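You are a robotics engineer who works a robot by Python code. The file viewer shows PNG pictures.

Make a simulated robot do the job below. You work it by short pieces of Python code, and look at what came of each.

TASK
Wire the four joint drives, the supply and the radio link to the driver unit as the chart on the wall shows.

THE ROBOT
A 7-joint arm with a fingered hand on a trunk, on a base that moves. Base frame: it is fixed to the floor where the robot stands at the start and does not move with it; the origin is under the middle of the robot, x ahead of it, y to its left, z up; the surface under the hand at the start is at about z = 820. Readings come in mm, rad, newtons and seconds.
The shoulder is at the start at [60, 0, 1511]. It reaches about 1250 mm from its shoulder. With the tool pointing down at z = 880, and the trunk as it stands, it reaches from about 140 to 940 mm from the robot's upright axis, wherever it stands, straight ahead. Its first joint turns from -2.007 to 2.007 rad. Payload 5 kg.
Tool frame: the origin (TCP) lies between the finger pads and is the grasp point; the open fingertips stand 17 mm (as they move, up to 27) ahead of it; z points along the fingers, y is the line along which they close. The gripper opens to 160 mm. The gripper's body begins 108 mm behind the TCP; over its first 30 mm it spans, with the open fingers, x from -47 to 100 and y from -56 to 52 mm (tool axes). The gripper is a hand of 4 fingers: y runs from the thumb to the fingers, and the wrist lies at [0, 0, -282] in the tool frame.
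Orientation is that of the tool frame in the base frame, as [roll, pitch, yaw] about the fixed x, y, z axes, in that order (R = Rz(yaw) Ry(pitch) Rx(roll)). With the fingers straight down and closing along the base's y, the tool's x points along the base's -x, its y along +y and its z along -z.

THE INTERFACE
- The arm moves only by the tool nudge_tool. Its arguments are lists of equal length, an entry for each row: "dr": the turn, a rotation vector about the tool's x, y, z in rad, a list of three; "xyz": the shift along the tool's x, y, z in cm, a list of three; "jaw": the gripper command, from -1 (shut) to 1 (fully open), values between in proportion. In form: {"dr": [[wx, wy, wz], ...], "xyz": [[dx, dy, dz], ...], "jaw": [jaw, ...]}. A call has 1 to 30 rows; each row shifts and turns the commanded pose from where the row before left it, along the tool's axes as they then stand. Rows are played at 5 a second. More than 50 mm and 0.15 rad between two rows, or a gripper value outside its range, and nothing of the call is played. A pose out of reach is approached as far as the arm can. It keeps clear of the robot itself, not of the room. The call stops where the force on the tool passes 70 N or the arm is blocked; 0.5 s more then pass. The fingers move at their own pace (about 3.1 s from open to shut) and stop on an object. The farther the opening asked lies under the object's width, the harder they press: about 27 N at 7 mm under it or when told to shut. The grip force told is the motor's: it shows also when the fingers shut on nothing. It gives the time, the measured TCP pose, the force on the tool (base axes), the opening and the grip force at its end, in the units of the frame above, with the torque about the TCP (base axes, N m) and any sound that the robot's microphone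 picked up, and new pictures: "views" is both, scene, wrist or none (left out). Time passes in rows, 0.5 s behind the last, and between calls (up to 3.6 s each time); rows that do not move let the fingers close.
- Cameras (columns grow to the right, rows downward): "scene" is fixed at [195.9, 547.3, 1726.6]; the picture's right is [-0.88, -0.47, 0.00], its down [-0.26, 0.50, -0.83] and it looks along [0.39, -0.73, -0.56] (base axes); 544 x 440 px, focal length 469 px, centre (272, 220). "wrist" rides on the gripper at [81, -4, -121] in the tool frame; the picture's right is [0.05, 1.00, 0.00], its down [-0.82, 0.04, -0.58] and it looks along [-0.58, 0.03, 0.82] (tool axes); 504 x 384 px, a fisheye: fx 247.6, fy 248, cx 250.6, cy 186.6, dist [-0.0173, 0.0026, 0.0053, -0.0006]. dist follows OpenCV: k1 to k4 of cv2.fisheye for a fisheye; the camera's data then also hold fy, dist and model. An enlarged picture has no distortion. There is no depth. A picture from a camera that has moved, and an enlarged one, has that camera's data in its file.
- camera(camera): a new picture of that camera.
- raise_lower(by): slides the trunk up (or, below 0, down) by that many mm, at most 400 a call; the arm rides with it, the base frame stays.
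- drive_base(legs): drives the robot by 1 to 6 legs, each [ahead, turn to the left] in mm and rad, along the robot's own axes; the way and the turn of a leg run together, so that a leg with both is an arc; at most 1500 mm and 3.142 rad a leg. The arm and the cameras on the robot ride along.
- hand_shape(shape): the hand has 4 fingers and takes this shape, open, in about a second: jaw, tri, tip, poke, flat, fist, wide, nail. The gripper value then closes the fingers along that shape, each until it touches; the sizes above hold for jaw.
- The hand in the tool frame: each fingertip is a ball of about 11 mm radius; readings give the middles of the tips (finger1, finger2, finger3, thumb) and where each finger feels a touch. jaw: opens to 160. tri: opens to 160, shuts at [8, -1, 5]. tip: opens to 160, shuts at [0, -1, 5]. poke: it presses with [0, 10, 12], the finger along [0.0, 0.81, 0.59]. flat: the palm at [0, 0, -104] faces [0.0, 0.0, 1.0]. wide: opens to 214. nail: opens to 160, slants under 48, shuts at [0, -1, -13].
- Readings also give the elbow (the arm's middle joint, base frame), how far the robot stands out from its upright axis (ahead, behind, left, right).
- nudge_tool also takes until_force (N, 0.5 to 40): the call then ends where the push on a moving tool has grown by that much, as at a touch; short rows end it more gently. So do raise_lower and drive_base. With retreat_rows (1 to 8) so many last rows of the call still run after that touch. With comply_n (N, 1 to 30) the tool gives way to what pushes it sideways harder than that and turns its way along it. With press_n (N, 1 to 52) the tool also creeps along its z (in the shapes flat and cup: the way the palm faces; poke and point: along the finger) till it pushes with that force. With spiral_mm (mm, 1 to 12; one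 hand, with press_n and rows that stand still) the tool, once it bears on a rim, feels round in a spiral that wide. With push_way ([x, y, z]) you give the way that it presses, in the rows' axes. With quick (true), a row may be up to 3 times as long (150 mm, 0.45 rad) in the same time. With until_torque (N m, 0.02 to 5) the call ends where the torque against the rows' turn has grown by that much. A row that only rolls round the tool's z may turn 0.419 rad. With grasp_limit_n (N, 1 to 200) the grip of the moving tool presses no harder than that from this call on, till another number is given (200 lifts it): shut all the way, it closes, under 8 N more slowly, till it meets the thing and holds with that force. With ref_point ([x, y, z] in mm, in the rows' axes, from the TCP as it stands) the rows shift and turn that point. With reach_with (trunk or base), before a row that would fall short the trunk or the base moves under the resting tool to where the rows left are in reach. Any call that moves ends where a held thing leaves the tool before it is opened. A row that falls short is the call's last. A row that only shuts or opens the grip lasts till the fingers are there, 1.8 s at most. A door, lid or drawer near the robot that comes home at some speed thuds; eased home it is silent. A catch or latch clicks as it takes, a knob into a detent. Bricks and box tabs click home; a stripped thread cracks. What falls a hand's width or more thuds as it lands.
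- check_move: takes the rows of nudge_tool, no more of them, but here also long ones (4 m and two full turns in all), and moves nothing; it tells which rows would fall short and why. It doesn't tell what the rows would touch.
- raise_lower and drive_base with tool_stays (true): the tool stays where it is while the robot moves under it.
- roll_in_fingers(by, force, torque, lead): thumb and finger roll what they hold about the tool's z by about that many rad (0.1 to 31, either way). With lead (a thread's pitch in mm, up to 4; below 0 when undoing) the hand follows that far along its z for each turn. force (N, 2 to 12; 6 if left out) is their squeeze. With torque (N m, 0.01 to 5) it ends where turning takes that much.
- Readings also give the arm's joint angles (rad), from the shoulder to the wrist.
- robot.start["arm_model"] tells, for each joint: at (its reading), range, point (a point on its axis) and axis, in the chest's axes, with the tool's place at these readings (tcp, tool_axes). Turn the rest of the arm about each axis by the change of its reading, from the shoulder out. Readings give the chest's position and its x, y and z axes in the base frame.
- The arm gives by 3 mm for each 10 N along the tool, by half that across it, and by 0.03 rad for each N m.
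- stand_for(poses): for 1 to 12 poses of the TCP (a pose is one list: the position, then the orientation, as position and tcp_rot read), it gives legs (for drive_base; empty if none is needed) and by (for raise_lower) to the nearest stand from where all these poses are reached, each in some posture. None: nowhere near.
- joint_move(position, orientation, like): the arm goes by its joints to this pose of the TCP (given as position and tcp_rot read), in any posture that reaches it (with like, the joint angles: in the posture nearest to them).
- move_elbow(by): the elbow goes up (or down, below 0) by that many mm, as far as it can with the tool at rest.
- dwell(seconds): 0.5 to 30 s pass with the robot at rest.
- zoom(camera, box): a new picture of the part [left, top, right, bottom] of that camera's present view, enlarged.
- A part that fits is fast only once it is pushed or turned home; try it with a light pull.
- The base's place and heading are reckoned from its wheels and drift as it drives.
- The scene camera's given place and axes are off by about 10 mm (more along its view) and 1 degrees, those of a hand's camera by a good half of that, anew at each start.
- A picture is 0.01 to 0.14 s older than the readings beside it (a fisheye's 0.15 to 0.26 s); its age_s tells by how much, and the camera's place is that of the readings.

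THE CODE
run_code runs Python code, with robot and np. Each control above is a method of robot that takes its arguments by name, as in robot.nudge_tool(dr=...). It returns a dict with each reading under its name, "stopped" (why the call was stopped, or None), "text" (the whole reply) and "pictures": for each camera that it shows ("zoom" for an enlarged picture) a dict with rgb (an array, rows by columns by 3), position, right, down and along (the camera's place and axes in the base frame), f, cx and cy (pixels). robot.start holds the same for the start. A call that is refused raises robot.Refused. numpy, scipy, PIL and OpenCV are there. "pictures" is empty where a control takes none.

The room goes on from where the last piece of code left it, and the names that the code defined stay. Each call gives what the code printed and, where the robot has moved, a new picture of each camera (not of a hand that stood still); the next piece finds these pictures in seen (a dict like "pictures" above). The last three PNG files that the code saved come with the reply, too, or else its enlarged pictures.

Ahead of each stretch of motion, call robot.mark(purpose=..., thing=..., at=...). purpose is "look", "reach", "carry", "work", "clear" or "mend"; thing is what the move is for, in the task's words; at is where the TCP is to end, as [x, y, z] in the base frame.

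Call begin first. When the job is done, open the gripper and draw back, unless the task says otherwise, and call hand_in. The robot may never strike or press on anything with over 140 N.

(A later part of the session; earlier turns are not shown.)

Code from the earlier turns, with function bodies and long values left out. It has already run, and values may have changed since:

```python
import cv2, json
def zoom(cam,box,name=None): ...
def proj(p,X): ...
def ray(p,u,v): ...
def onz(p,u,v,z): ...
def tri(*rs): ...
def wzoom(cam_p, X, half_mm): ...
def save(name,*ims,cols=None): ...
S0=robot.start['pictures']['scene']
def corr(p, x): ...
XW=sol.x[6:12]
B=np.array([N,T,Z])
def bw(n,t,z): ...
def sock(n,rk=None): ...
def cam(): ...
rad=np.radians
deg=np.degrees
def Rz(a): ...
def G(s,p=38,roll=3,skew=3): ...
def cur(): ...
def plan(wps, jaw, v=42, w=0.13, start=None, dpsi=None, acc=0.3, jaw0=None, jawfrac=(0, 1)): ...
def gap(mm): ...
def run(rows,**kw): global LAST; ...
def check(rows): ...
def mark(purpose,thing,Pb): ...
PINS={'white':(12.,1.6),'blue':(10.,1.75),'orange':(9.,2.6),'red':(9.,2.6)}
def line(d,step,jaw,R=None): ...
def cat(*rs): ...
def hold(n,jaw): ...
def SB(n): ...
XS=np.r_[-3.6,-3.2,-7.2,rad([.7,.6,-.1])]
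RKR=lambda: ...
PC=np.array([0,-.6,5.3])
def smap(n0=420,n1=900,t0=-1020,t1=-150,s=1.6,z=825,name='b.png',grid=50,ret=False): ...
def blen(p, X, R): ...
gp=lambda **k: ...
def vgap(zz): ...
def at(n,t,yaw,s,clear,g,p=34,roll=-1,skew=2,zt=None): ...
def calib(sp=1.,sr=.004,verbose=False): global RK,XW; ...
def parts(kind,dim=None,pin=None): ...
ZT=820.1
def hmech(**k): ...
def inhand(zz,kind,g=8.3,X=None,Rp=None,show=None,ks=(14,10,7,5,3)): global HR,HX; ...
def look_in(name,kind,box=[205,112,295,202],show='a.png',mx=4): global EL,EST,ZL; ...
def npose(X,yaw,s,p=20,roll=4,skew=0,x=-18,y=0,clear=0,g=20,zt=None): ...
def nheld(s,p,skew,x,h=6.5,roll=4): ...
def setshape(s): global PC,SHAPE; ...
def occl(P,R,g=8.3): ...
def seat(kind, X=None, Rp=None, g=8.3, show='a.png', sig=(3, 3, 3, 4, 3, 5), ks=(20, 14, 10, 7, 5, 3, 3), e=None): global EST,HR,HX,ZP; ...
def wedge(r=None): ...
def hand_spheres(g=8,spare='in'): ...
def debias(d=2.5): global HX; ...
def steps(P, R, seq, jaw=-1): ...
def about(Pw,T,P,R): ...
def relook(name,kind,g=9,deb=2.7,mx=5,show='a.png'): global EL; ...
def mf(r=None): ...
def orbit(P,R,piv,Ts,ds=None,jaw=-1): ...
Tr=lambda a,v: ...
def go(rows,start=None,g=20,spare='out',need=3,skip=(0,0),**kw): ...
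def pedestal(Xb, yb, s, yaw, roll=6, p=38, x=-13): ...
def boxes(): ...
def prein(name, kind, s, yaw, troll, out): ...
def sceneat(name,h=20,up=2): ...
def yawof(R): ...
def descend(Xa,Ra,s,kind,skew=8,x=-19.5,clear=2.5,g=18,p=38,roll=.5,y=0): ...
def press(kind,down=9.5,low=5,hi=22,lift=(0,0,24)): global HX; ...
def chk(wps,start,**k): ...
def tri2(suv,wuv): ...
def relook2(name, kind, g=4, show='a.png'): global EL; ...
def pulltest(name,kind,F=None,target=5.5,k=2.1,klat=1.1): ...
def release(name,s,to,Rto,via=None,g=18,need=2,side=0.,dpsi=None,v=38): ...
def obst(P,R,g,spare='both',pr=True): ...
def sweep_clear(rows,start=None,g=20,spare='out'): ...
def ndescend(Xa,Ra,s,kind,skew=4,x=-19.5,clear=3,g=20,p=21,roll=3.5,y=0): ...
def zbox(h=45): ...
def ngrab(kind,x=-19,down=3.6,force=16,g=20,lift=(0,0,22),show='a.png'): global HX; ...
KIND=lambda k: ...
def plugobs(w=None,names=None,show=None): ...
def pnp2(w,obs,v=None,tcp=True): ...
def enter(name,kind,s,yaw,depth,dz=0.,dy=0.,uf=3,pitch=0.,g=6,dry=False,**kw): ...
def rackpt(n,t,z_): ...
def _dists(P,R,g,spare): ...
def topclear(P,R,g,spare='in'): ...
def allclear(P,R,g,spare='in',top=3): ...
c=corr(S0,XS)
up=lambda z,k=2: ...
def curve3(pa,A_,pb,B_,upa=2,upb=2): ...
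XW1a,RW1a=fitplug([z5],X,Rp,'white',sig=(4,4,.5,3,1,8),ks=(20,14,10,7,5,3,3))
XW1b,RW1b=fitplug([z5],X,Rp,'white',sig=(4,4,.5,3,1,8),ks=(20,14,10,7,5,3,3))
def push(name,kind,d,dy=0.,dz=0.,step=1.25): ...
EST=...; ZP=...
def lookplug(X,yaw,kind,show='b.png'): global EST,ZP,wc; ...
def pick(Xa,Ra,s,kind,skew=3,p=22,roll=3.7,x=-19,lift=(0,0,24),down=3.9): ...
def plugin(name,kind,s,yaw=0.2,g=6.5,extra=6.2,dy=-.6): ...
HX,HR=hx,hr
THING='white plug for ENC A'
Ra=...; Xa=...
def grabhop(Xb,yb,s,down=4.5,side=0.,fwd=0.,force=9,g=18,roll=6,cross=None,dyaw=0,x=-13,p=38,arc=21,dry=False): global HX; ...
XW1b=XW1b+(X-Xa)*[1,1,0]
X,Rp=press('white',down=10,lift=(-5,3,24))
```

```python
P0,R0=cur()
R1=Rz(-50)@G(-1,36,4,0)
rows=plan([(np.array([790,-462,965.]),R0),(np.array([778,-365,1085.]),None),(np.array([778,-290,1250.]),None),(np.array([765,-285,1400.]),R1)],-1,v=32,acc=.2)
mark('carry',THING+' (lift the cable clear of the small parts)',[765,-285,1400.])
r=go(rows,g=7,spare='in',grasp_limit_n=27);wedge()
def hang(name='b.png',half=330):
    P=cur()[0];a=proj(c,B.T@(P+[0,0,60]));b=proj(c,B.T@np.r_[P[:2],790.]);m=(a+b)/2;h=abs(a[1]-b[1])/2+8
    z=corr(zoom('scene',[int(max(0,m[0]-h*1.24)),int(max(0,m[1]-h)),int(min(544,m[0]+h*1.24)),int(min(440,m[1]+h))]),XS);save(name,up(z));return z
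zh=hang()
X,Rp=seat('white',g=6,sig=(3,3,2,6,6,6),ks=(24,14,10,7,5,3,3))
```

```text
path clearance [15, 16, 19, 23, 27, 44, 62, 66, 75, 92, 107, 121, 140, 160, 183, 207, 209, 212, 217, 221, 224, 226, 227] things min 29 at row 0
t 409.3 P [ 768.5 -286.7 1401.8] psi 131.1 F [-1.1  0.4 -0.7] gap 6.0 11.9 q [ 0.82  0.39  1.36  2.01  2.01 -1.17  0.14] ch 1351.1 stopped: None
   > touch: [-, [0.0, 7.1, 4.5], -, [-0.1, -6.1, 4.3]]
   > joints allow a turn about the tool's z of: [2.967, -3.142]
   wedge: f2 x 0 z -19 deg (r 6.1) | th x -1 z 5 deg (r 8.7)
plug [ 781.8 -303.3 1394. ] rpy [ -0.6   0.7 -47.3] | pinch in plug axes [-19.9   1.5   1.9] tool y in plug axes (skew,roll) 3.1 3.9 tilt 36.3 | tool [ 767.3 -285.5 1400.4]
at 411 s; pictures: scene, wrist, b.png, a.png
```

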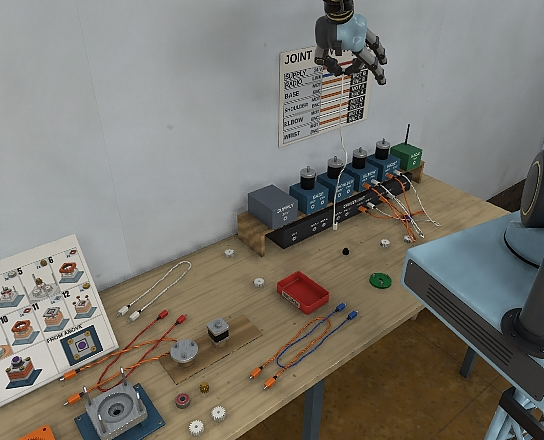

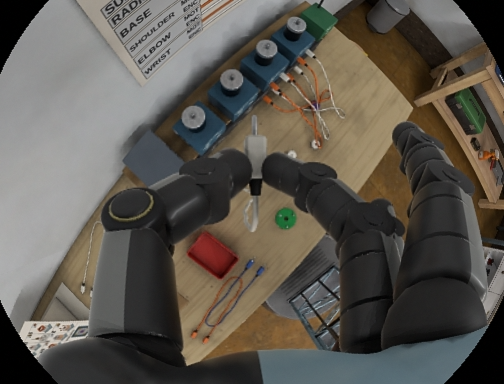

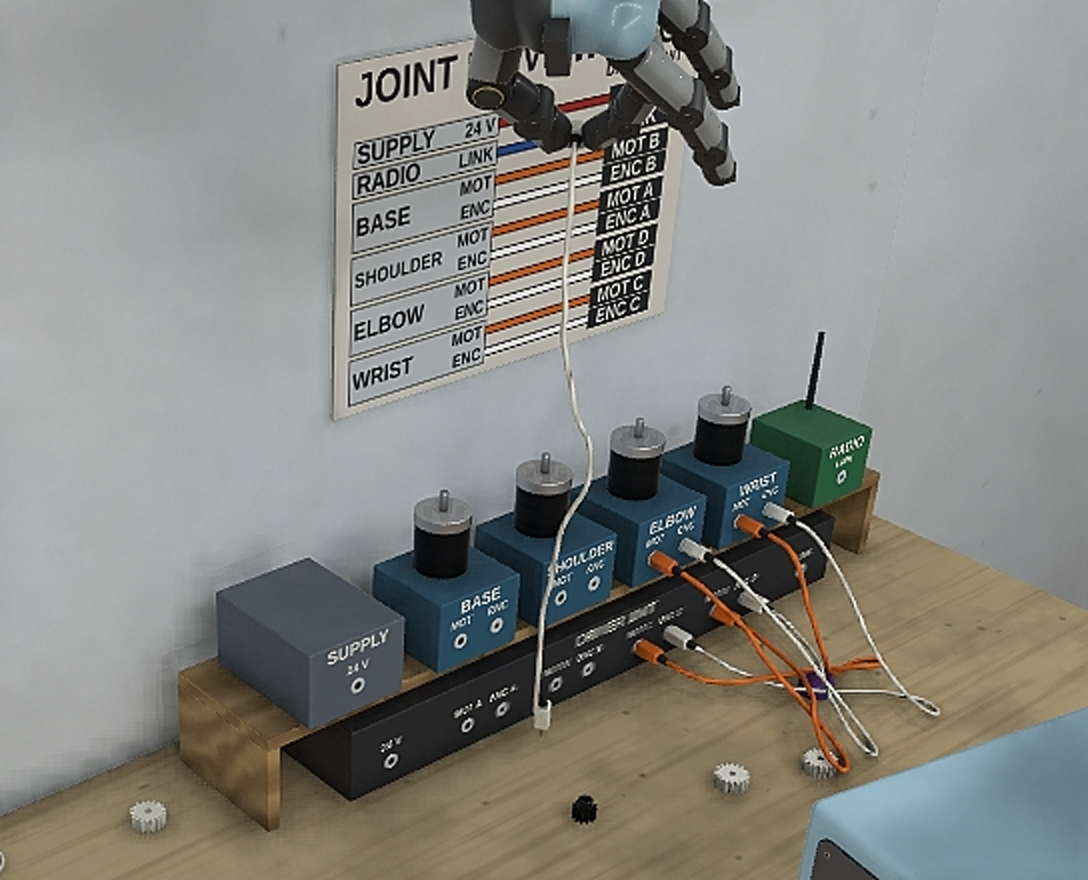

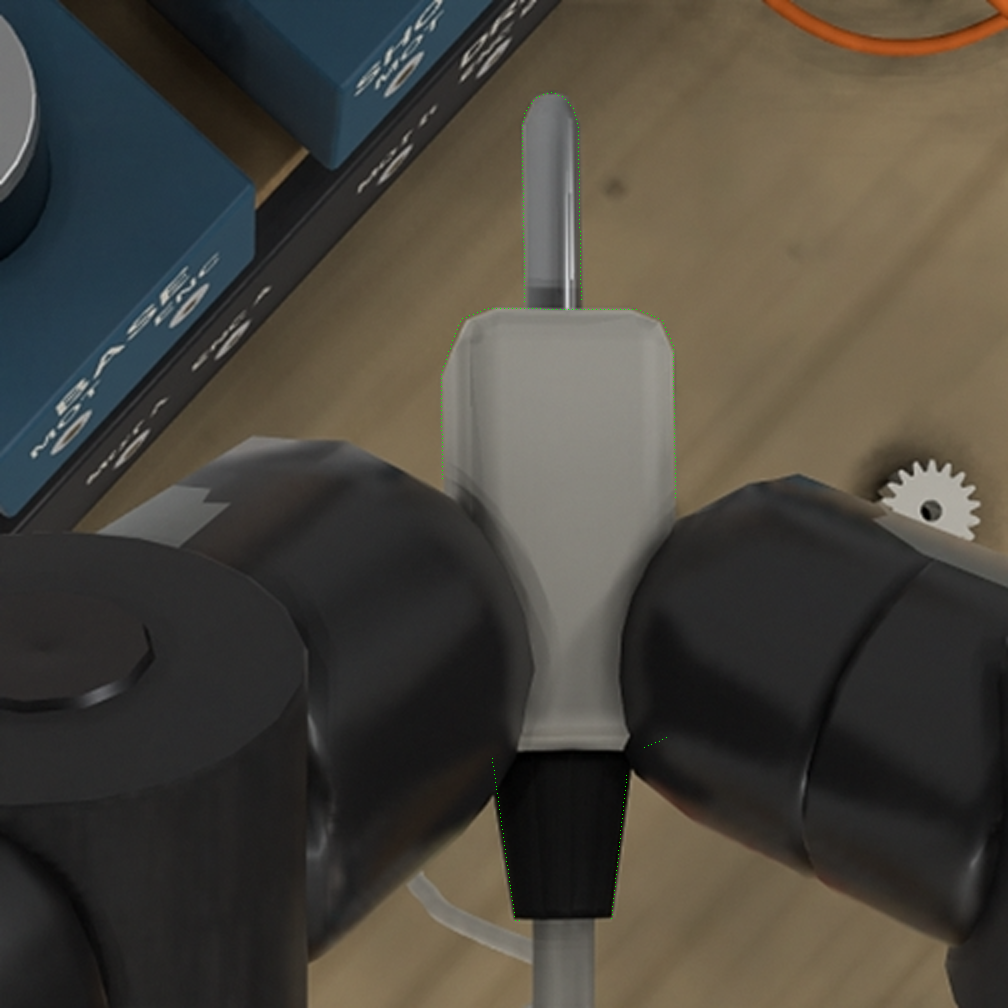

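```python
w=cam();wc=corr(w,XW);z=corr(zoom('wrist',[205,160,295,250]),XW);save('a.png',up(z))
zh=hang('b.png')
P,R=cur();cp=B@wc['position'];print('cam',cp,'nadir px',proj(wc,B.T@np.r_[cp[:2],820.]))
for dz in(100,200,300,400,500): print(dz,proj(z,B.T@(P+R@PC-55*(R@HR)[:,0]-[0,0,dz]))*2)
```

```text
cam [ 774.7 -268.3 1541.1] nadir px [224.7 187.7]
100 [424.5 774. ]
200 [368.1 638.5]
300 [337.1 564. ]
400 [317.5 516.9]
500 [304.  484.4]
at 417 s; pictures: a.png, b.png
```

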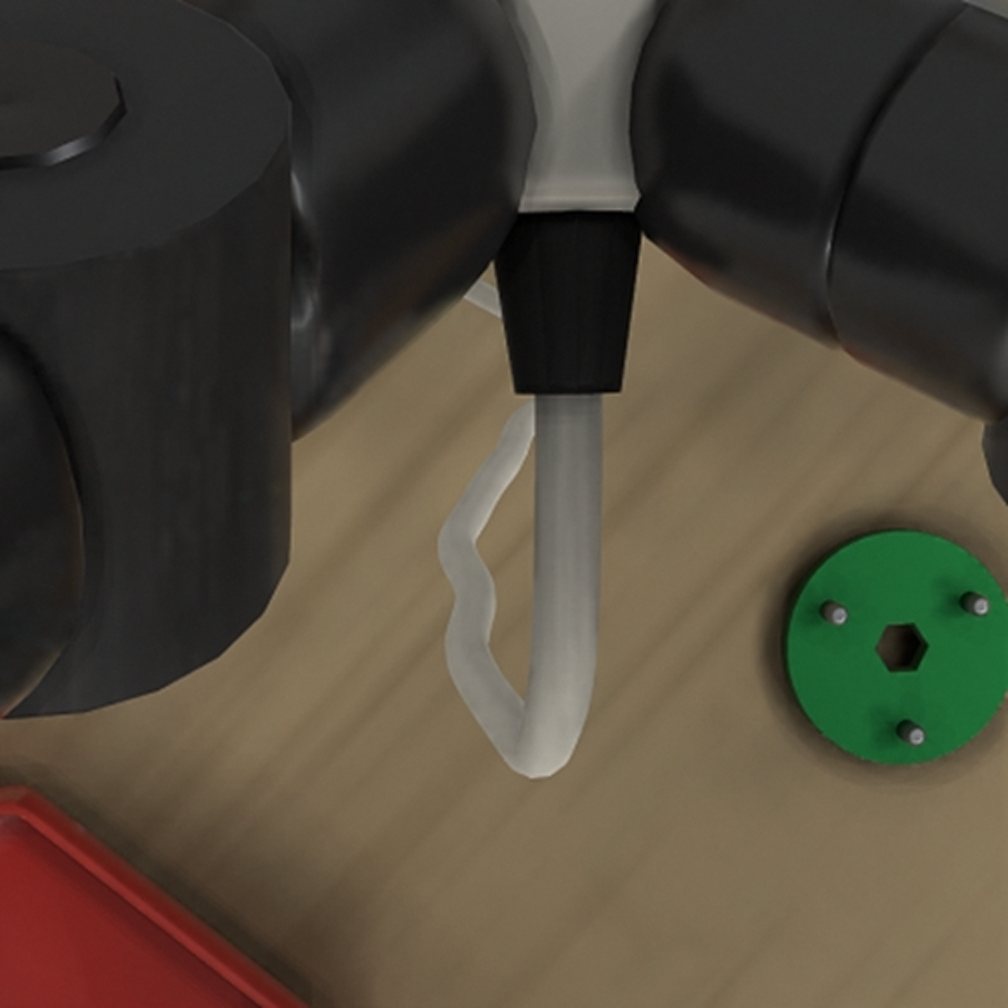

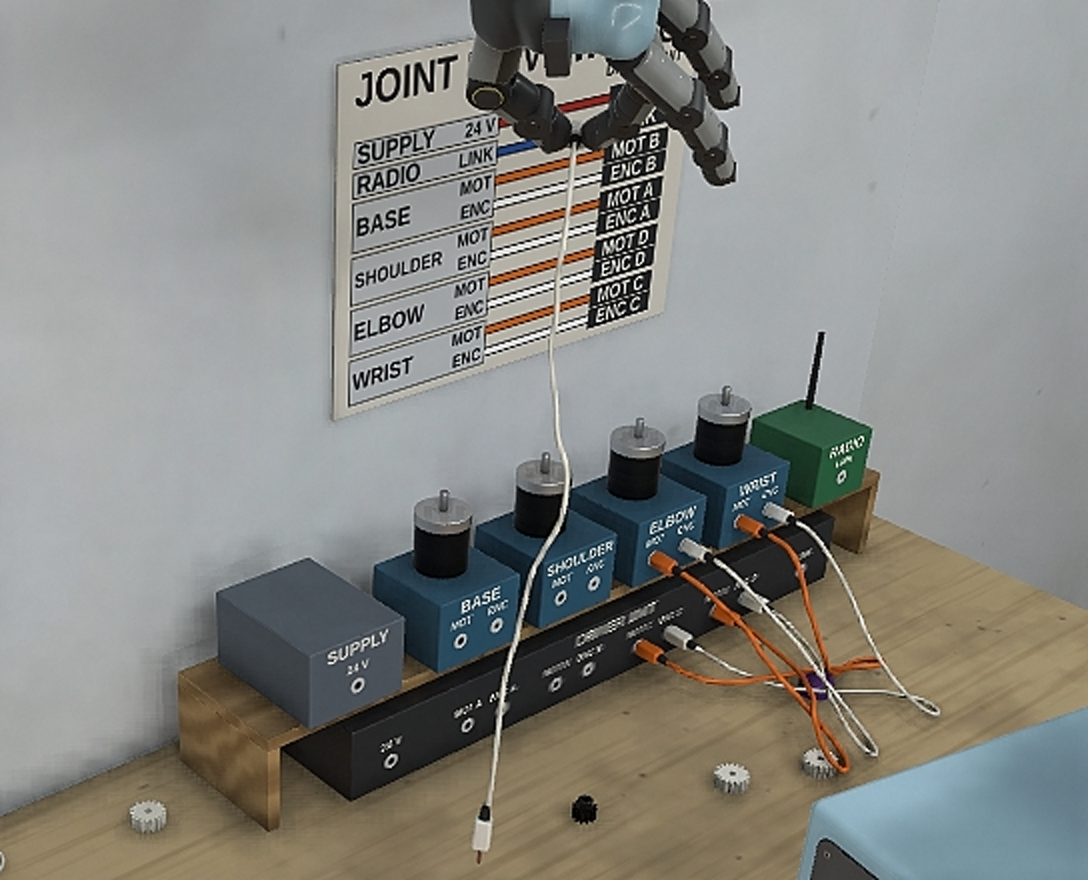

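```python
SW=[]
for i in range(10):
    r=robot.zoom(camera='scene',box=[300,180,380,270]);SW.append((r.get('t'),r['pictures']['zoom'].get('age_s'),corr(r['pictures']['zoom'],XS)))
print([(a,b) for a,b,_ in SW],r['text'][:300],r.keys())
save('b.png',*[cv2.resize(s[2]['rgb'],None,fx=.85,fy=.85) for s in SW],cols=5)
```

```text
[(None, 0.077), (None, 0.102), (None, 0.062), (None, 0.104), (None, 0.084), (None, 0.089), (None, 0.088), (None, 0.114), (None, 0.103), (None, 0.072)] 4.89 times; it has an f, cx and cy of its own dict_keys(['stopped', 'text', '4.89 times; it has an f, cx and cy of its own', 'pictures'])
at 425 s; pictures: none, as the robot has not moved
```

```python
print(SW[0][2]['rgb'].shape)
save('b.png',*[cv2.resize(s[2]['rgb'],None,fx=.65,fy=.65) for s in SW],cols=5)
r=robot.camera(camera='scene');print(r['text'][:200],[k for k in r.keys()],[k for k in r['pictures']['scene'].keys()])
```

```text
(440, 544, 3)
taken ['stopped', 'text', 'taken', 'pictures'] ['position', 'right', 'down', 'along', 'f', 'cx', 'cy', 'age_s', 'rgb']
at 429 s; pictures: b.png
```

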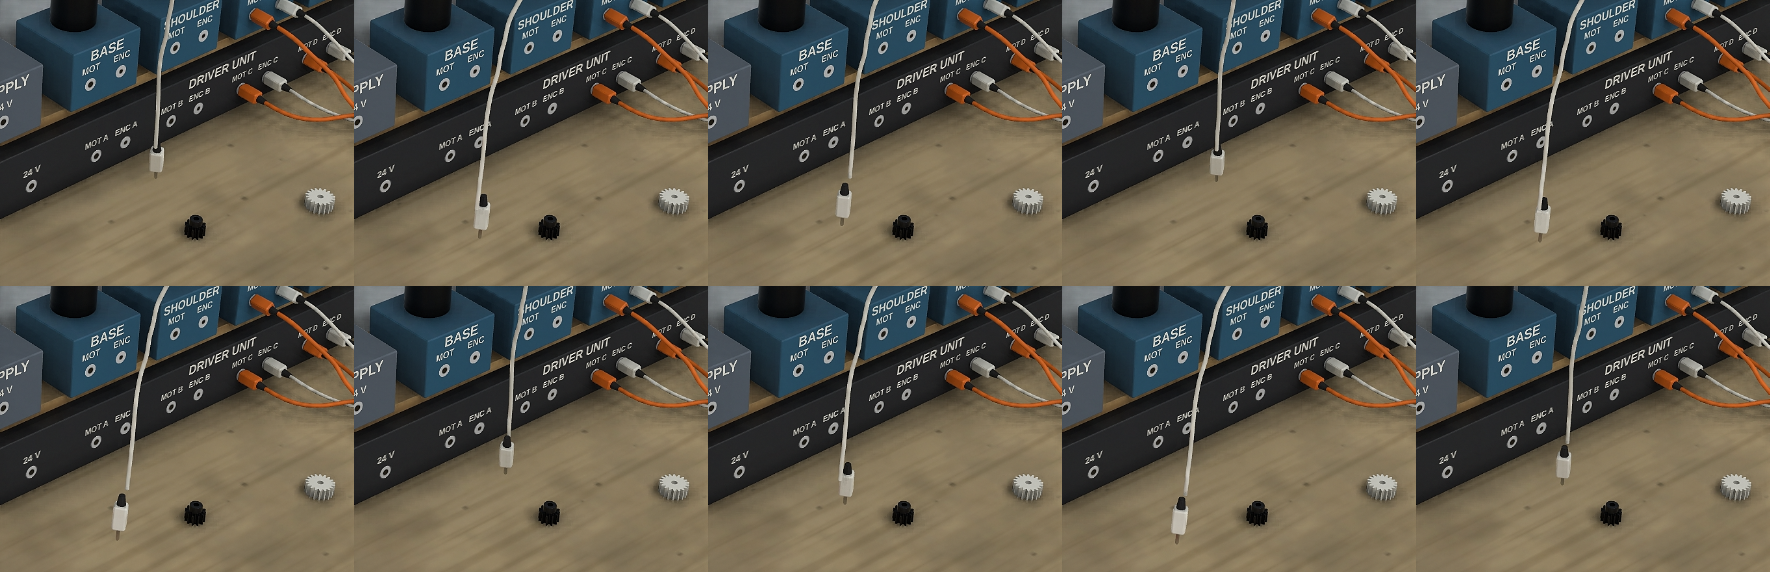

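```python
pts=[(156,178),(126,237),(134,225),(155,181),(124,241),(117,253),(151,187),(137,217),(115,257),(147,198)]
for zz in(870,890,910):
    Q=np.array([B@onz(s[2],u/.65,v/.65,zz) for s,(u,v) in zip(SW,pts)]);print(zz,Q[:,:2].min(0),Q[:,:2].max(0),(Q[:,:2].min(0)+Q[:,:2].max(0))/2)
print(Q)
P,R=cur();print(P+R@PC-55*(R@HR)[:,0])
```

```text
870 [ 714.6 -323.8] [ 782.2 -204.5] [ 748.4 -264.2]
890 [ 696.9 -302.7] [ 762.9 -186.2] [ 729.9 -244.5]
910 [ 679.3 -281.6] [ 743.7 -167.9] [ 711.5 -224.8]
[[ 743.7 -281.6  910. ]
 [ 694.4 -195.6  910. ]
 [ 702.9 -213.7  910. ]
 [ 740.7 -277.4  910. ]
 [ 691.2 -190.1  910. ]
 [ 682.4 -173.2  910. ]
 [ 736.1 -267.6  910. ]
 [ 710.  -224.3  910. ]
 [ 679.3 -167.9  910. ]
 [ 725.7 -252.3  910. ]]
[ 733.3 -248.4 1398.2]
at 429 s; pictures: none, as the robot has not moved
```

```python
def hd(h): return np.array([np.cos(rad(h)),np.sin(rad(h)),0])
def laypath(S,V,name,kind,s,h0,ztouch,troll=4.5,out=14,yaw=1.,hmid=None,tilt=36,pre=()):
    # S: spot of the free plug's pin, V: where the cord's kink is to lie; h0: heading of the held plug while laying
    S=np.r_[S,0.];V=np.r_[V,0.];u=(V-S)/np.linalg.norm(V-S);Rh=Rz(h0)@G(s,tilt,4,0)
    def at(H,z,h=h0,R=Rh): return H*[1,1,0]+[0,0,z]+55*hd(h)-R@PC
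    a=plan(list(pre)+[(at(S,ztouch+35),Rh)],-1,v=36,acc=1/6.3,dpsi='short')
    P1=at(S,ztouch+35);P2=at(S,ztouch-12)
    b=line(P2-P1,5.5,-1,Rh)
    Pt,Rt=prein(name,kind,s,yaw,troll,out);E=np.r_[Pt[0]-55,Pt[1],0];w_=(E-V)/np.linalg.norm(E-V)
    h1=h0*.62;R1=Rz(h1)@G(s,tilt,4,0);h2=h0*.2;R2=Rz(h2)@G(s,tilt,4,0)
    wp=[(at(S+70*u,ztouch-42),None),(at(S+150*u,ztouch-95),None),(at(S+255*u,ztouch-195),None),(at(V+25*u+20*w_,ztouch-290),Rh),
        (at(V+10*u+70*w_,ztouch-365,h1,R1),R1),(at(V+125*w_,ztouch-425,h2,R2),R2),(Pt+[-14,0,12],Rt),(Pt,Rt)]
    c_=plan(wp,-1,start=(P2,Rh),v=24,w=.12,acc=.25,dpsi='short')
    print([np.round(p).astype(int).tolist() for p,_ in wp])
    return a,b,c_,(P2,Rh),Pt
a,b,c_,st,Pt=laypath((505,-660),(615,-405),'lAE','white',-1,-135,1330)
m=sweep_clear(c_,st,7,'in');check(cat(a,b,c_));print(len(a['dr']),len(b['dr']),len(c_['dr']))
```

```text
[[496, -632, 1292], [528, -559, 1239], [569, -462, 1139], [607, -414, 1044], [692, -431, 969], [783, -400, 909], [809, -369, 863], [823, -369, 851]]
path clearance [382, 378, 371, 363, 355, 347, 339, 331, 324, 317, 311, 304, 298, 288, 272, 257, 243, 227, 207, 187, 170, 162, 156, 145, 135, 126, 118, 111, 103, 96, 91, 86, 82, 79, 72, 63, 53, 43, 30, 16, 8, 4] things min 48 at row 36
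71 rows: every row is in reach
fingertips at the last pose, as now bent (base frame): [[580.0, -769.0, 872.0], [597.0, -687.0, 847.0], [536.0, -748.0, 836.0], [609.0, -662.0, 847.0]]
20 9 42
at 434 s; pictures: scene, wrist
```

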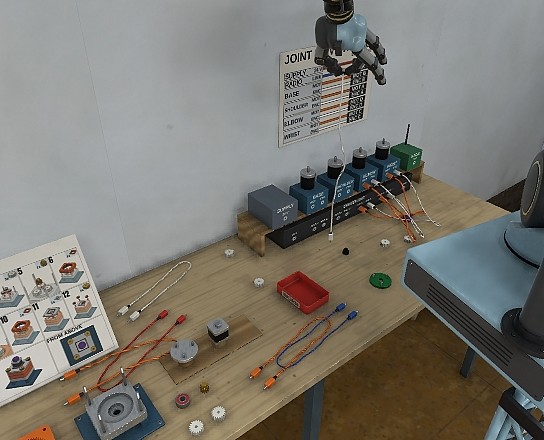

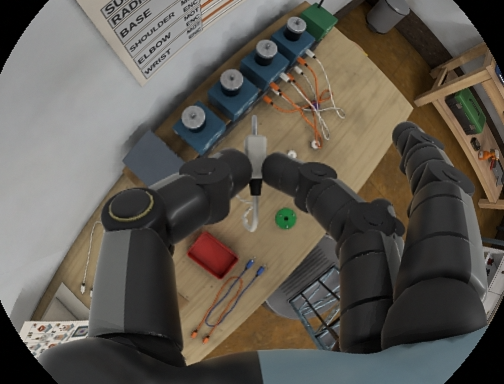

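```python
a,b,c_,st,Pt=laypath((505,-660),(615,-405),'lAE','white',-1,-135,1330,out=20,yaw=2,troll=5,pre=[(np.array([545,-590,1402.]),None)])
mark('carry',THING,Pt)
r=run(cat(a,b));wedge()
w=cam();wc=corr(w,XW);z=corr(wzoom(wc,bw(520,-640,825),150),XW);save('a.png',up(z))
print(proj(z,bw(505,-660,822))*2,proj(z,bw(440,-660,820))*2)
```

```text
[[496, -632, 1292], [528, -559, 1239], [569, -462, 1139], [607, -414, 1044], [692, -430, 969], [782, -398, 909], [803, -368, 862], [817, -368, 850]]
t 440.7 P [ 469.6 -696.7 1318.4] psi 46.8 F [-0.4  0.2 -0.1] gap 6.3 12.6 q [ 1.28  0.48  0.95  1.94  2.14 -1.37  0.68] ch 1351.4 stopped: None
   > touch: [-, [-0.8, 7.3, 5.5], -, [0.2, -6.6, 4.5]]
   > joints allow a turn about the tool's z of: [2.443, -3.84]
   wedge: f2 x -8 z -10 deg (r 5.7) | th x 1 z 6 deg (r 8.3)
[509.3 403.5] [660.8 264.4]
at 441 s; pictures: scene, wrist, a.png
```

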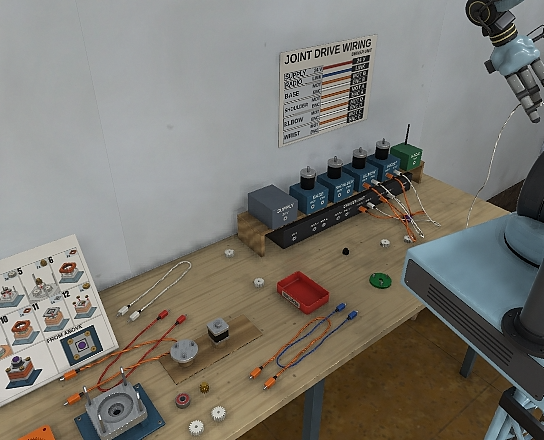

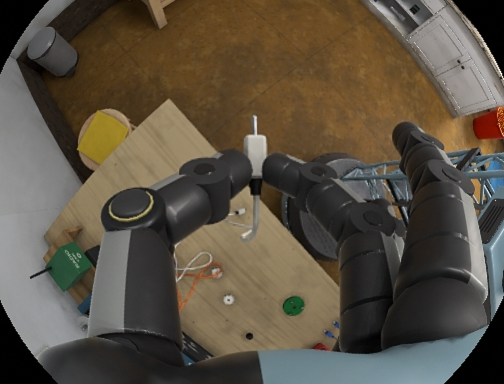

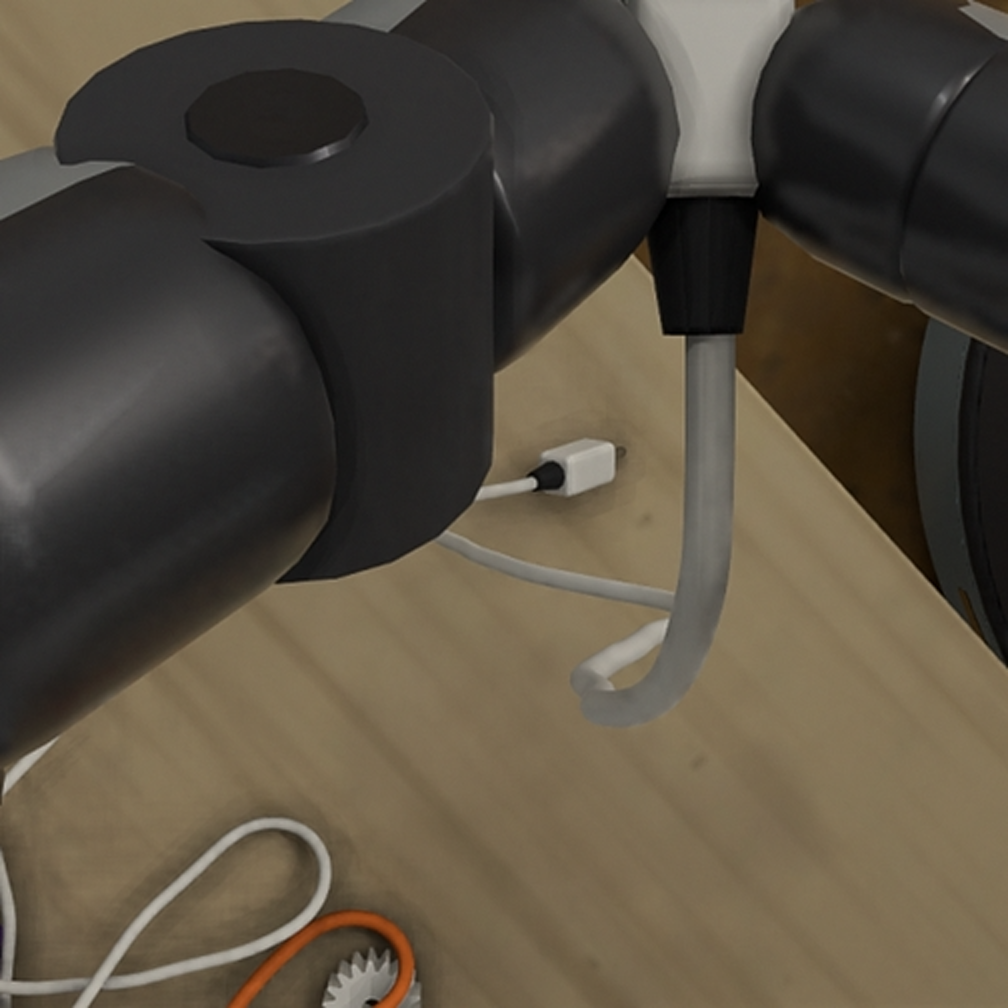

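```python
def laydown(S,V,name,kind,s,h0,ztouch,troll=5,out=20,yaw=2.,tilt=36,hs=(.62,.2),lead=0):
    S=np.r_[S,0.];V=np.r_[V,0.];u=(V-S)/np.linalg.norm(V-S);Rh=Rz(h0)@G(s,tilt,4,0)
    def at(H,z,h=h0,R=Rh): return H*[1,1,0]+[0,0,z]+55*hd(h)-R@PC
    Pt,Rt=prein(name,kind,s,yaw,troll,out);E=np.r_[Pt[0]-55,Pt[1],0];w_=(E-V)/np.linalg.norm(E-V);L=np.linalg.norm(V-S)
    h1=h0*hs[0];R1=Rz(h1)@G(s,tilt,4,0);h2=h0*hs[1];R2=Rz(h2)@G(s,tilt,4,0)
    wp=[(at(S+(70+lead)*u,ztouch-45),None),(at(S+(150+lead)*u,ztouch-98),None),(at(S+(min(250,L-15)+lead)*u,ztouch-195),None),(at(V+(22+lead)*u+20*w_,ztouch-290),Rh),
        (at(V+8*u+70*w_,965,h1,R1),R1),(at(V+120*w_,905,h2,R2),R2),(Pt+[-12,0,12],Rt),(Pt,Rt)]
    print([np.round(p).astype(int).tolist() for p,_ in wp])
    return plan(wp,-1,v=24,w=.12,acc=.25,dpsi='short'),Pt
rows,Pt=laydown((490,-625),(618,-402),'lAE','white',-1,-135,1330)
r=go(rows,g=7,spare='in');wedge();F0=mf()
smap(420,900,-800,-150,2.2,824,'b.png')
X,Rp=relook('lAE','white',g=6,deb=1.0)
```

```text
[[488, -601, 1289], [528, -531, 1236], [574, -451, 1139], [612, -415, 1044], [696, -431, 969], [781, -398, 909], [805, -368, 862], [817, -368, 850]]
path clearance [384, 383, 381, 376, 371, 364, 356, 345, 334, 325, 316, 308, 300, 292, 279, 262, 247, 230, 211, 190, 171, 160, 154, 145, 134, 125, 117, 110, 102, 96, 91, 87, 83, 80, 74, 66, 55, 45, 32, 18, 9, 5] things min 47 at row 36
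42 rows: every row is in reach
fingertips at the last pose, as now bent (base frame): [[571.0, -770.0, 874.0], [590.0, -688.0, 848.0], [527.0, -748.0, 838.0], [602.0, -664.0, 848.0]]
t 445.5 P [ 626.4 -418.3 1027.8] psi 49.8 F [ 0.1 -0.4 -0.3] gap 6.7 12.5 q [ 0.57  0.99  0.77  1.97  2.   -1.33  1.46] ch 1351.5 stopped: None
   > touch: [-, [-0.8, 6.5, 4.8], -, [-0.7, -6.2, 4.0]]
   > joints allow a turn about the tool's z of: [2.094, -4.538]
t 450.2 P [ 818.9 -370.2  850. ] psi 175.9 F [ 0.2 -0.5  0.3] gap 6.7 12.8 q [ 0.53  1.22  0.51  2.04  0.32 -0.72  0.65] ch 1351.0 stopped: None
   > touch: [-, [0.2, 7.3, 4.7], -, [0.1, -6.9, 4.3]]
   > joints allow a turn about the tool's z of: [2.269, -5.236]
   wedge: f2 x 2 z -18 deg (r 5.9) | th x 1 z 5 deg (r 7.9)
   mean F (bench) [ 0.2 -0.5  0.3]
pnp ['lAE', 'lAM', 'lBE', 'lBM', 'lV'] cost 2.4 shift [ 1.7 -0.8  0. ] turn [0.16 0.1  0.03]
plug [ 843.1 -371.9  844.6] rpy [-1.3  0.3 -2.6] | pinch in plug axes [-20.    1.6   1.7] tool y in plug axes (skew,roll) 3.1 3.9 tilt 36.8 | tool [ 820.1 -369.2  850.6]
tip-socket [-17.1  -1.2   1.1] face gap 30.9
at 450 s; pictures: scene, wrist, b.png, a.png
```

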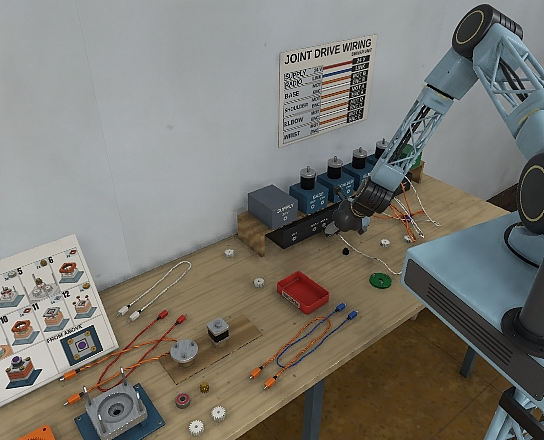

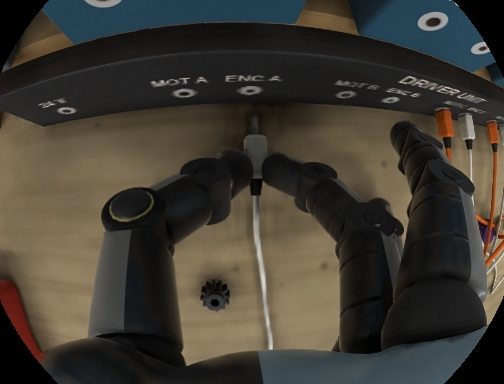

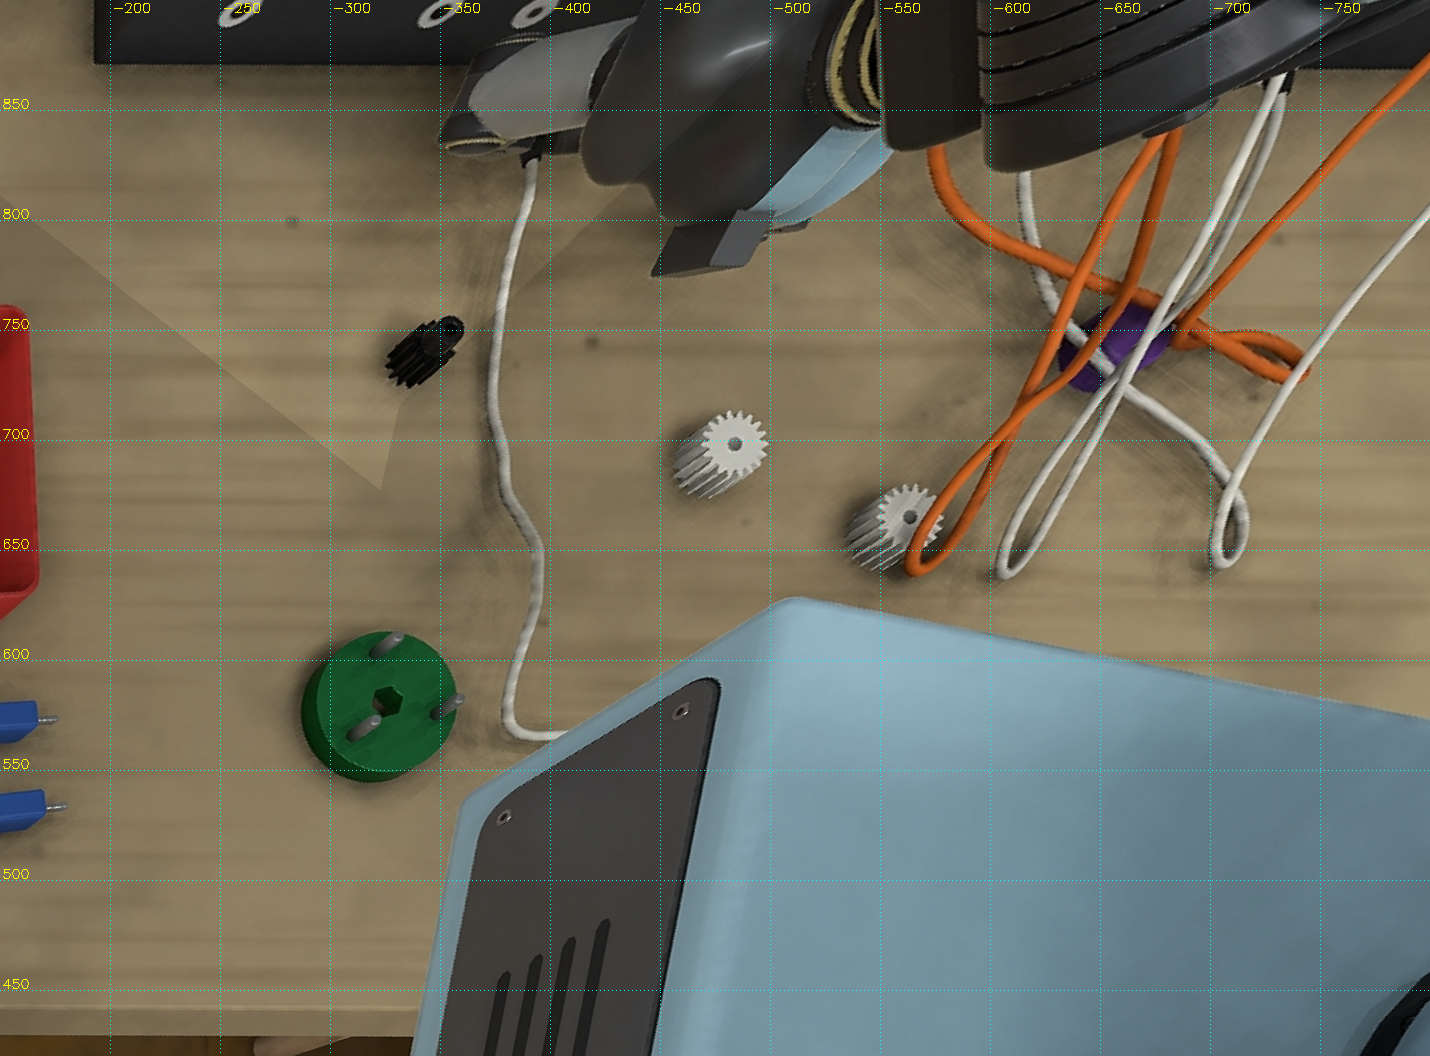

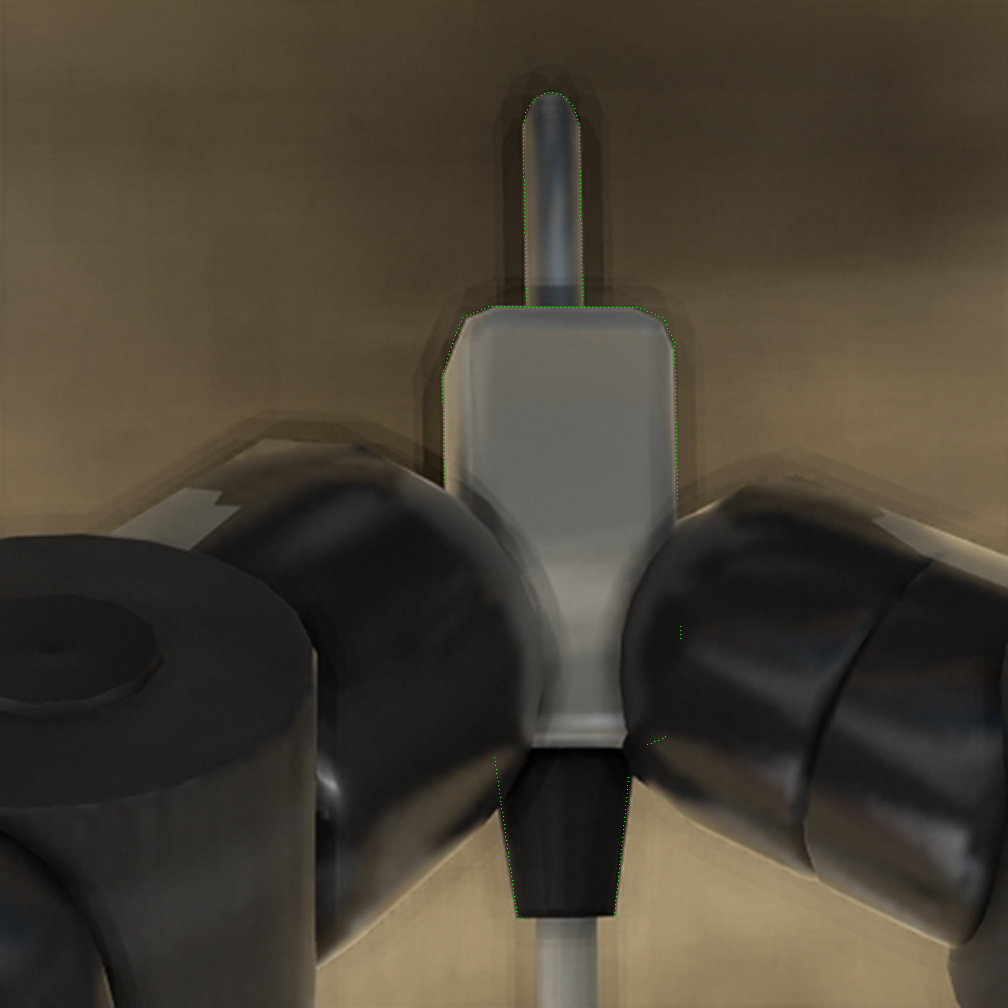

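```python
def pincheck(name,kind,show='b.png',h=11):
    P,R=EST;X=P+R@HX;Rp=R@HR;L=PINS[kind][0]
    cs=corr(S0,XS);uv=proj(cs,B.T@(SB(name)-[12,0,0]));z=corr(zoom('scene',[int(uv[0]-h*1.24),int(uv[1]-h),int(uv[0]+h*1.24)+1,int(uv[1]+h)+1]),XS)
    im=up(z)
    for Q,col in((X+L*Rp[:,0],(0,255,0)),(X,(255,0,255)),(SB(name),(255,0,0)),(X+L*Rp[:,0]+[0,0,2],(0,255,255))):
        q=proj(z,B.T@Q)*2;cv2.drawMarker(im,(int(q[0]),int(q[1])),col,0,11)
    save(show,im);return z
zs=pincheck('lAE','white')
```

```text
at 450 s; pictures: b.png
```

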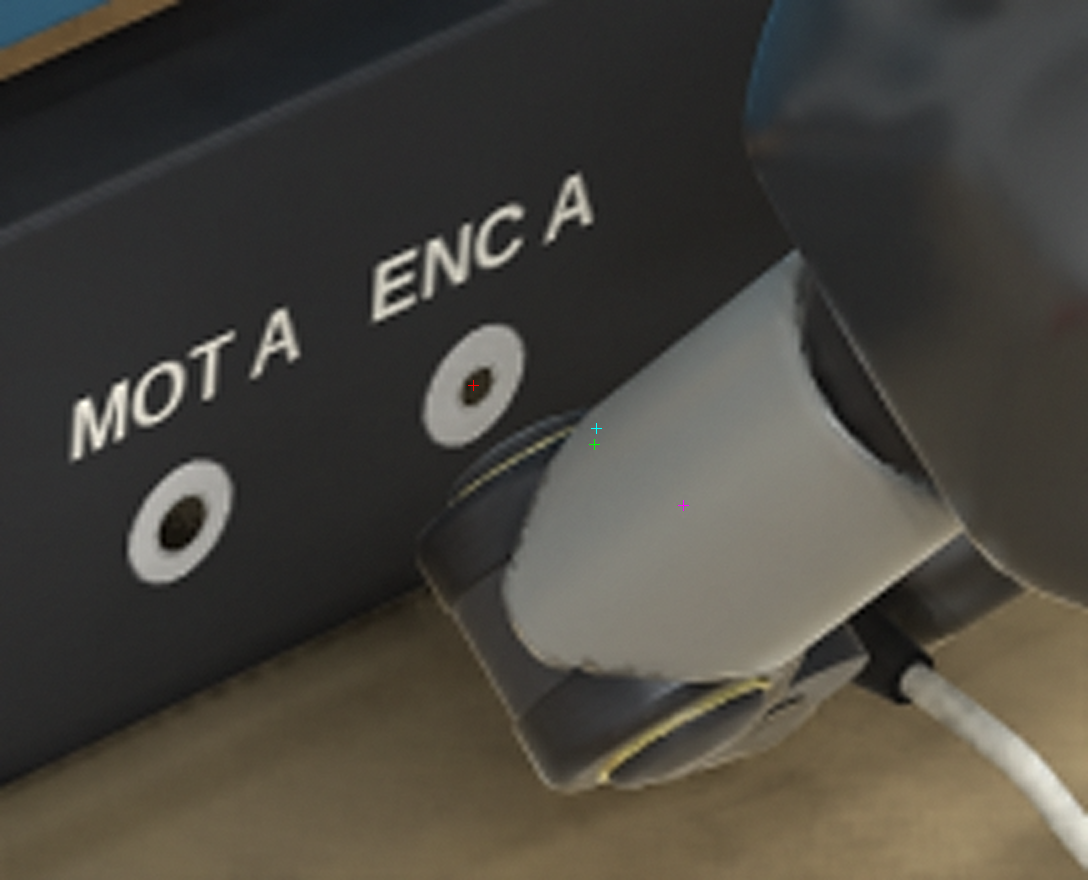

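```python
Q,e=tri(ray(ZP,566/2,917/2),ray(zs,914/2,683/2));print(B@Q,e)
P,R=EST;X=P+R@HX;Rp=R@HR;print('model boot end',X-35.6*Rp[:,0],'socket',SB('lAE'),'pinch',P+R@PC)
print('ring centre px',proj(zs,sock('lAE'))*2, 'length',blen(ZP,X,Rp))
def boottri(uv_s,zs):
    P,R=EST;X=P+R@HX;Rp=R@HR;Bm=X-35.6*Rp[:,0];o=np.array(ZP['position']);d=B.T@Bm-o;d/=np.linalg.norm(d)
    Q,e=tri((o,d),ray(zs,uv_s[0]/2,uv_s[1]/2));print('boot end by two cameras',B@Q,e,'model',Bm);return B@Q-Bm
```

```text
[ 807.6 -370.5  843.1] [0.04, 0.04]
model boot end [ 807.4 -370.1  845.7] socket [ 873.9 -371.1  844.3] pinch [ 823.3 -369.3  846.3]
ring centre px [473.5 385.2] length 25.490167443291753
at 450 s; pictures: none, as the robot has not moved
```

```python
debias(-1.2)
r=enter('lAE','white',-1,2.5,4.5,uf=4,g=6)
X,Rp=relook2('lAE','white',g=6)
```

```text
at the mouth: sparenail/driver 3.8, sparenail/table 5.3, spare/driver 5.6 | home: sparenail/driver -5.6, spare/driver -3.8, thnail/driver 3.8
t 453.5 P [ 839.9 -369.5  852.2] psi 176.1 F [-2.9  1.2 -0.2] gap 6.7 27.3 q [ 0.5   1.22  0.51  1.99  0.34 -0.69  0.64] ch 1351.0 stopped: None
   > mean force: [-2.33, 2.01, -0.13]
   > touch: [-, [0.1, 7.9, 4.3], -, [-0.2, -6.1, 3.8]]
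   > joints allow a turn about the tool's z of: [2.269, -5.236]
   mean F (bench) [-3.   0.9 -0.1]
   wedge: f2 x 5 z -9 deg (r 4.6) | th x -3 z 8 deg (r 6.9)
pnp ['lAM', 'lBM', 'uBM'] cost 2.6 shift [1.9 0.3 0.9] turn [-0.01  0.1   0.11]
plug [ 863.7 -370.7  845.5] rpy [-1.4  0.1 -0.9] | pinch in plug axes [-19.7   1.4   1.9] tool y in plug axes (skew,roll) 4.8 4.0 tilt 36.7 | tool [ 840.8 -368.7  851.7]
tip-socket [3.7 0.2 1.2] face gap 10.2
at 453 s; pictures: scene, wrist, a.png
```

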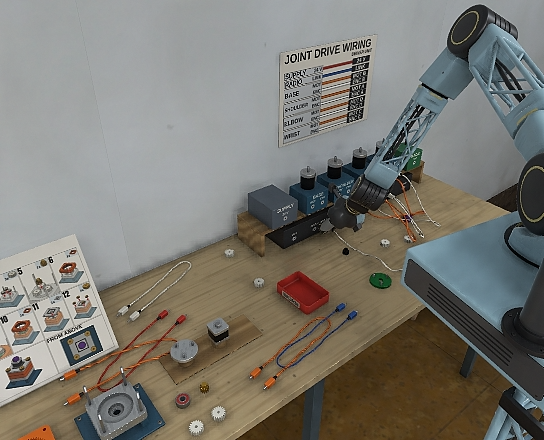

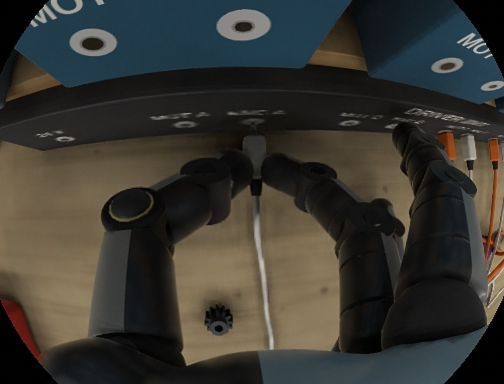

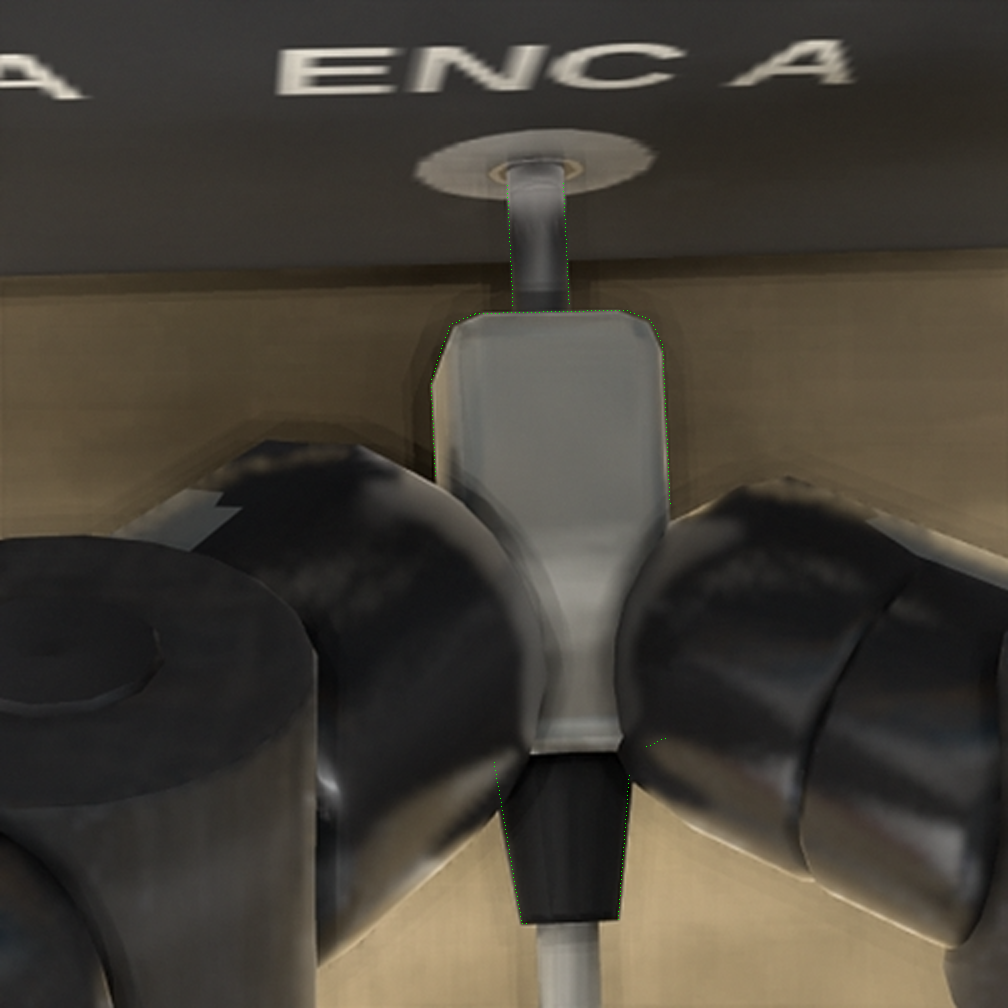

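```python
def swivel(s,ang,dy=.55,n=4,dx=.45):
    P0,R0=cur();rows,_,_=steps(P0,R0,[([dx,s*dy,0],Rz(s*ang/n))]*n);r=run(cat(rows,hold(1,-1)),grasp_limit_n=10);mf();return r
def home(name,kind,s,g=6,extra=6.2,dy=0.,maxyaw=4.5):
    L=PINS[kind][0];X,Rp=relook2(name,kind,g=g,show='c.png');fg=(SB(name)-X)@RKR()[:,0];tip=X+L*Rp[:,0]-SB(name)
    print('home clearance',allclear(EST[0]+[fg,0,0],EST[1],g))
    if L-fg<2.8 or abs(tip[1])>1.8 or abs(yawof(RKR().T@Rp))>maxyaw: print('CHECK');return
    r,F=push(name,kind,fg+extra,dy=dy)
    X,Rp=relook2(name,kind,g=g,show='b.png')
    if 'snap' in r['text'] or 'click' in r['text']:
        F=pulltest(name,kind,F=F-F0*[0,1,1],target=5.,klat=2.2);return True
swivel(-1,3.8)
home('lAE','white',-1)
```

```text
t 454.9 P [ 841.7 -369.5  852. ] psi 172.5 F [-2.7  3.3  0.5] gap 6.8 9.8 q [ 0.49  1.23  0.52  1.99  0.4  -0.73  0.65] ch 1351.7 stopped: None
   > touch: [-, [0.1, 7.3, 5.2], -, [0.6, -6.8, 5.4]]
   > joints allow a turn about the tool's z of: [2.269, -5.236]
   mean F (bench) [-2.7  3.3  0.5]
pnp ['lAM', 'lBM', 'uBM'] cost 1.3 shift [-0.4  0.4  0.6] turn [-0.13  0.14  0.13]
plug [ 866.1 -370.9  845.7] rpy [-1.8  0.1 -0.2] | pinch in plug axes [-19.9   0.9   1.9] tool y in plug axes (skew,roll) 9.2 3.7 tilt 36.3 | tool [ 843.  -369.6  851.8]
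tip-socket [6.1 0.2 1.3] face gap 7.8
home clearance sparenail/driver 0.7, spare/driver 2.0, thnail/driver 3.0
t 457.7 P [ 851.4 -368.4  852.2] psi 172.3 F [-14.2   3.    0.3] gap 6.6 26.9 q [ 0.48  1.23  0.52  1.96  0.42 -0.71  0.64] ch 1352.1 stopped: None
   > mean force: [-11.47, 8.85, 0.99]
   > touch: [-, [0.3, 7.2, 4.4], -, [0.7, -6.0, 4.6]]
   > joints allow a turn about the tool's z of: [2.269, -5.236]
   > heard: snap
   mean F (bench) [-14.1   3.3   1. ]
pnp ['lAM', 'uBM'] cost 0.9 shift [-0.2  0.4  1.3] turn [ 0.12  0.12 -0.01]
plug [ 873.8 -371.1  845.2] rpy [-1.3  0.3 -0.2] | pinch in plug axes [-19.    1.8   1.8] tool y in plug axes (skew,roll) 9.1 4.2 tilt 36.3 | tool [ 851.7 -368.8  851.3]
tip-socket [13.8  0.   0.7] face gap 0.1
t 459.0 P [ 849.  -368.4  851.3] psi 172.4 F [ 4.9  1.3 -0.6] gap 6.2 27.3 q [ 0.48  1.23  0.52  1.97  0.41 -0.73  0.65] ch 1352.8 stopped: None
   > mean force: [4.53, -0.44, -0.63]
   > touch: [-, [0.1, 7.0, 6.3], -, [0.1, -5.9, 3.9]]
   > joints allow a turn about the tool's z of: [2.269, -5.236]
   mean F (bench) [ 4.3  1.5 -0.6]
at 459 s; pictures: scene, wrist, c.png, b.png, a.png
```

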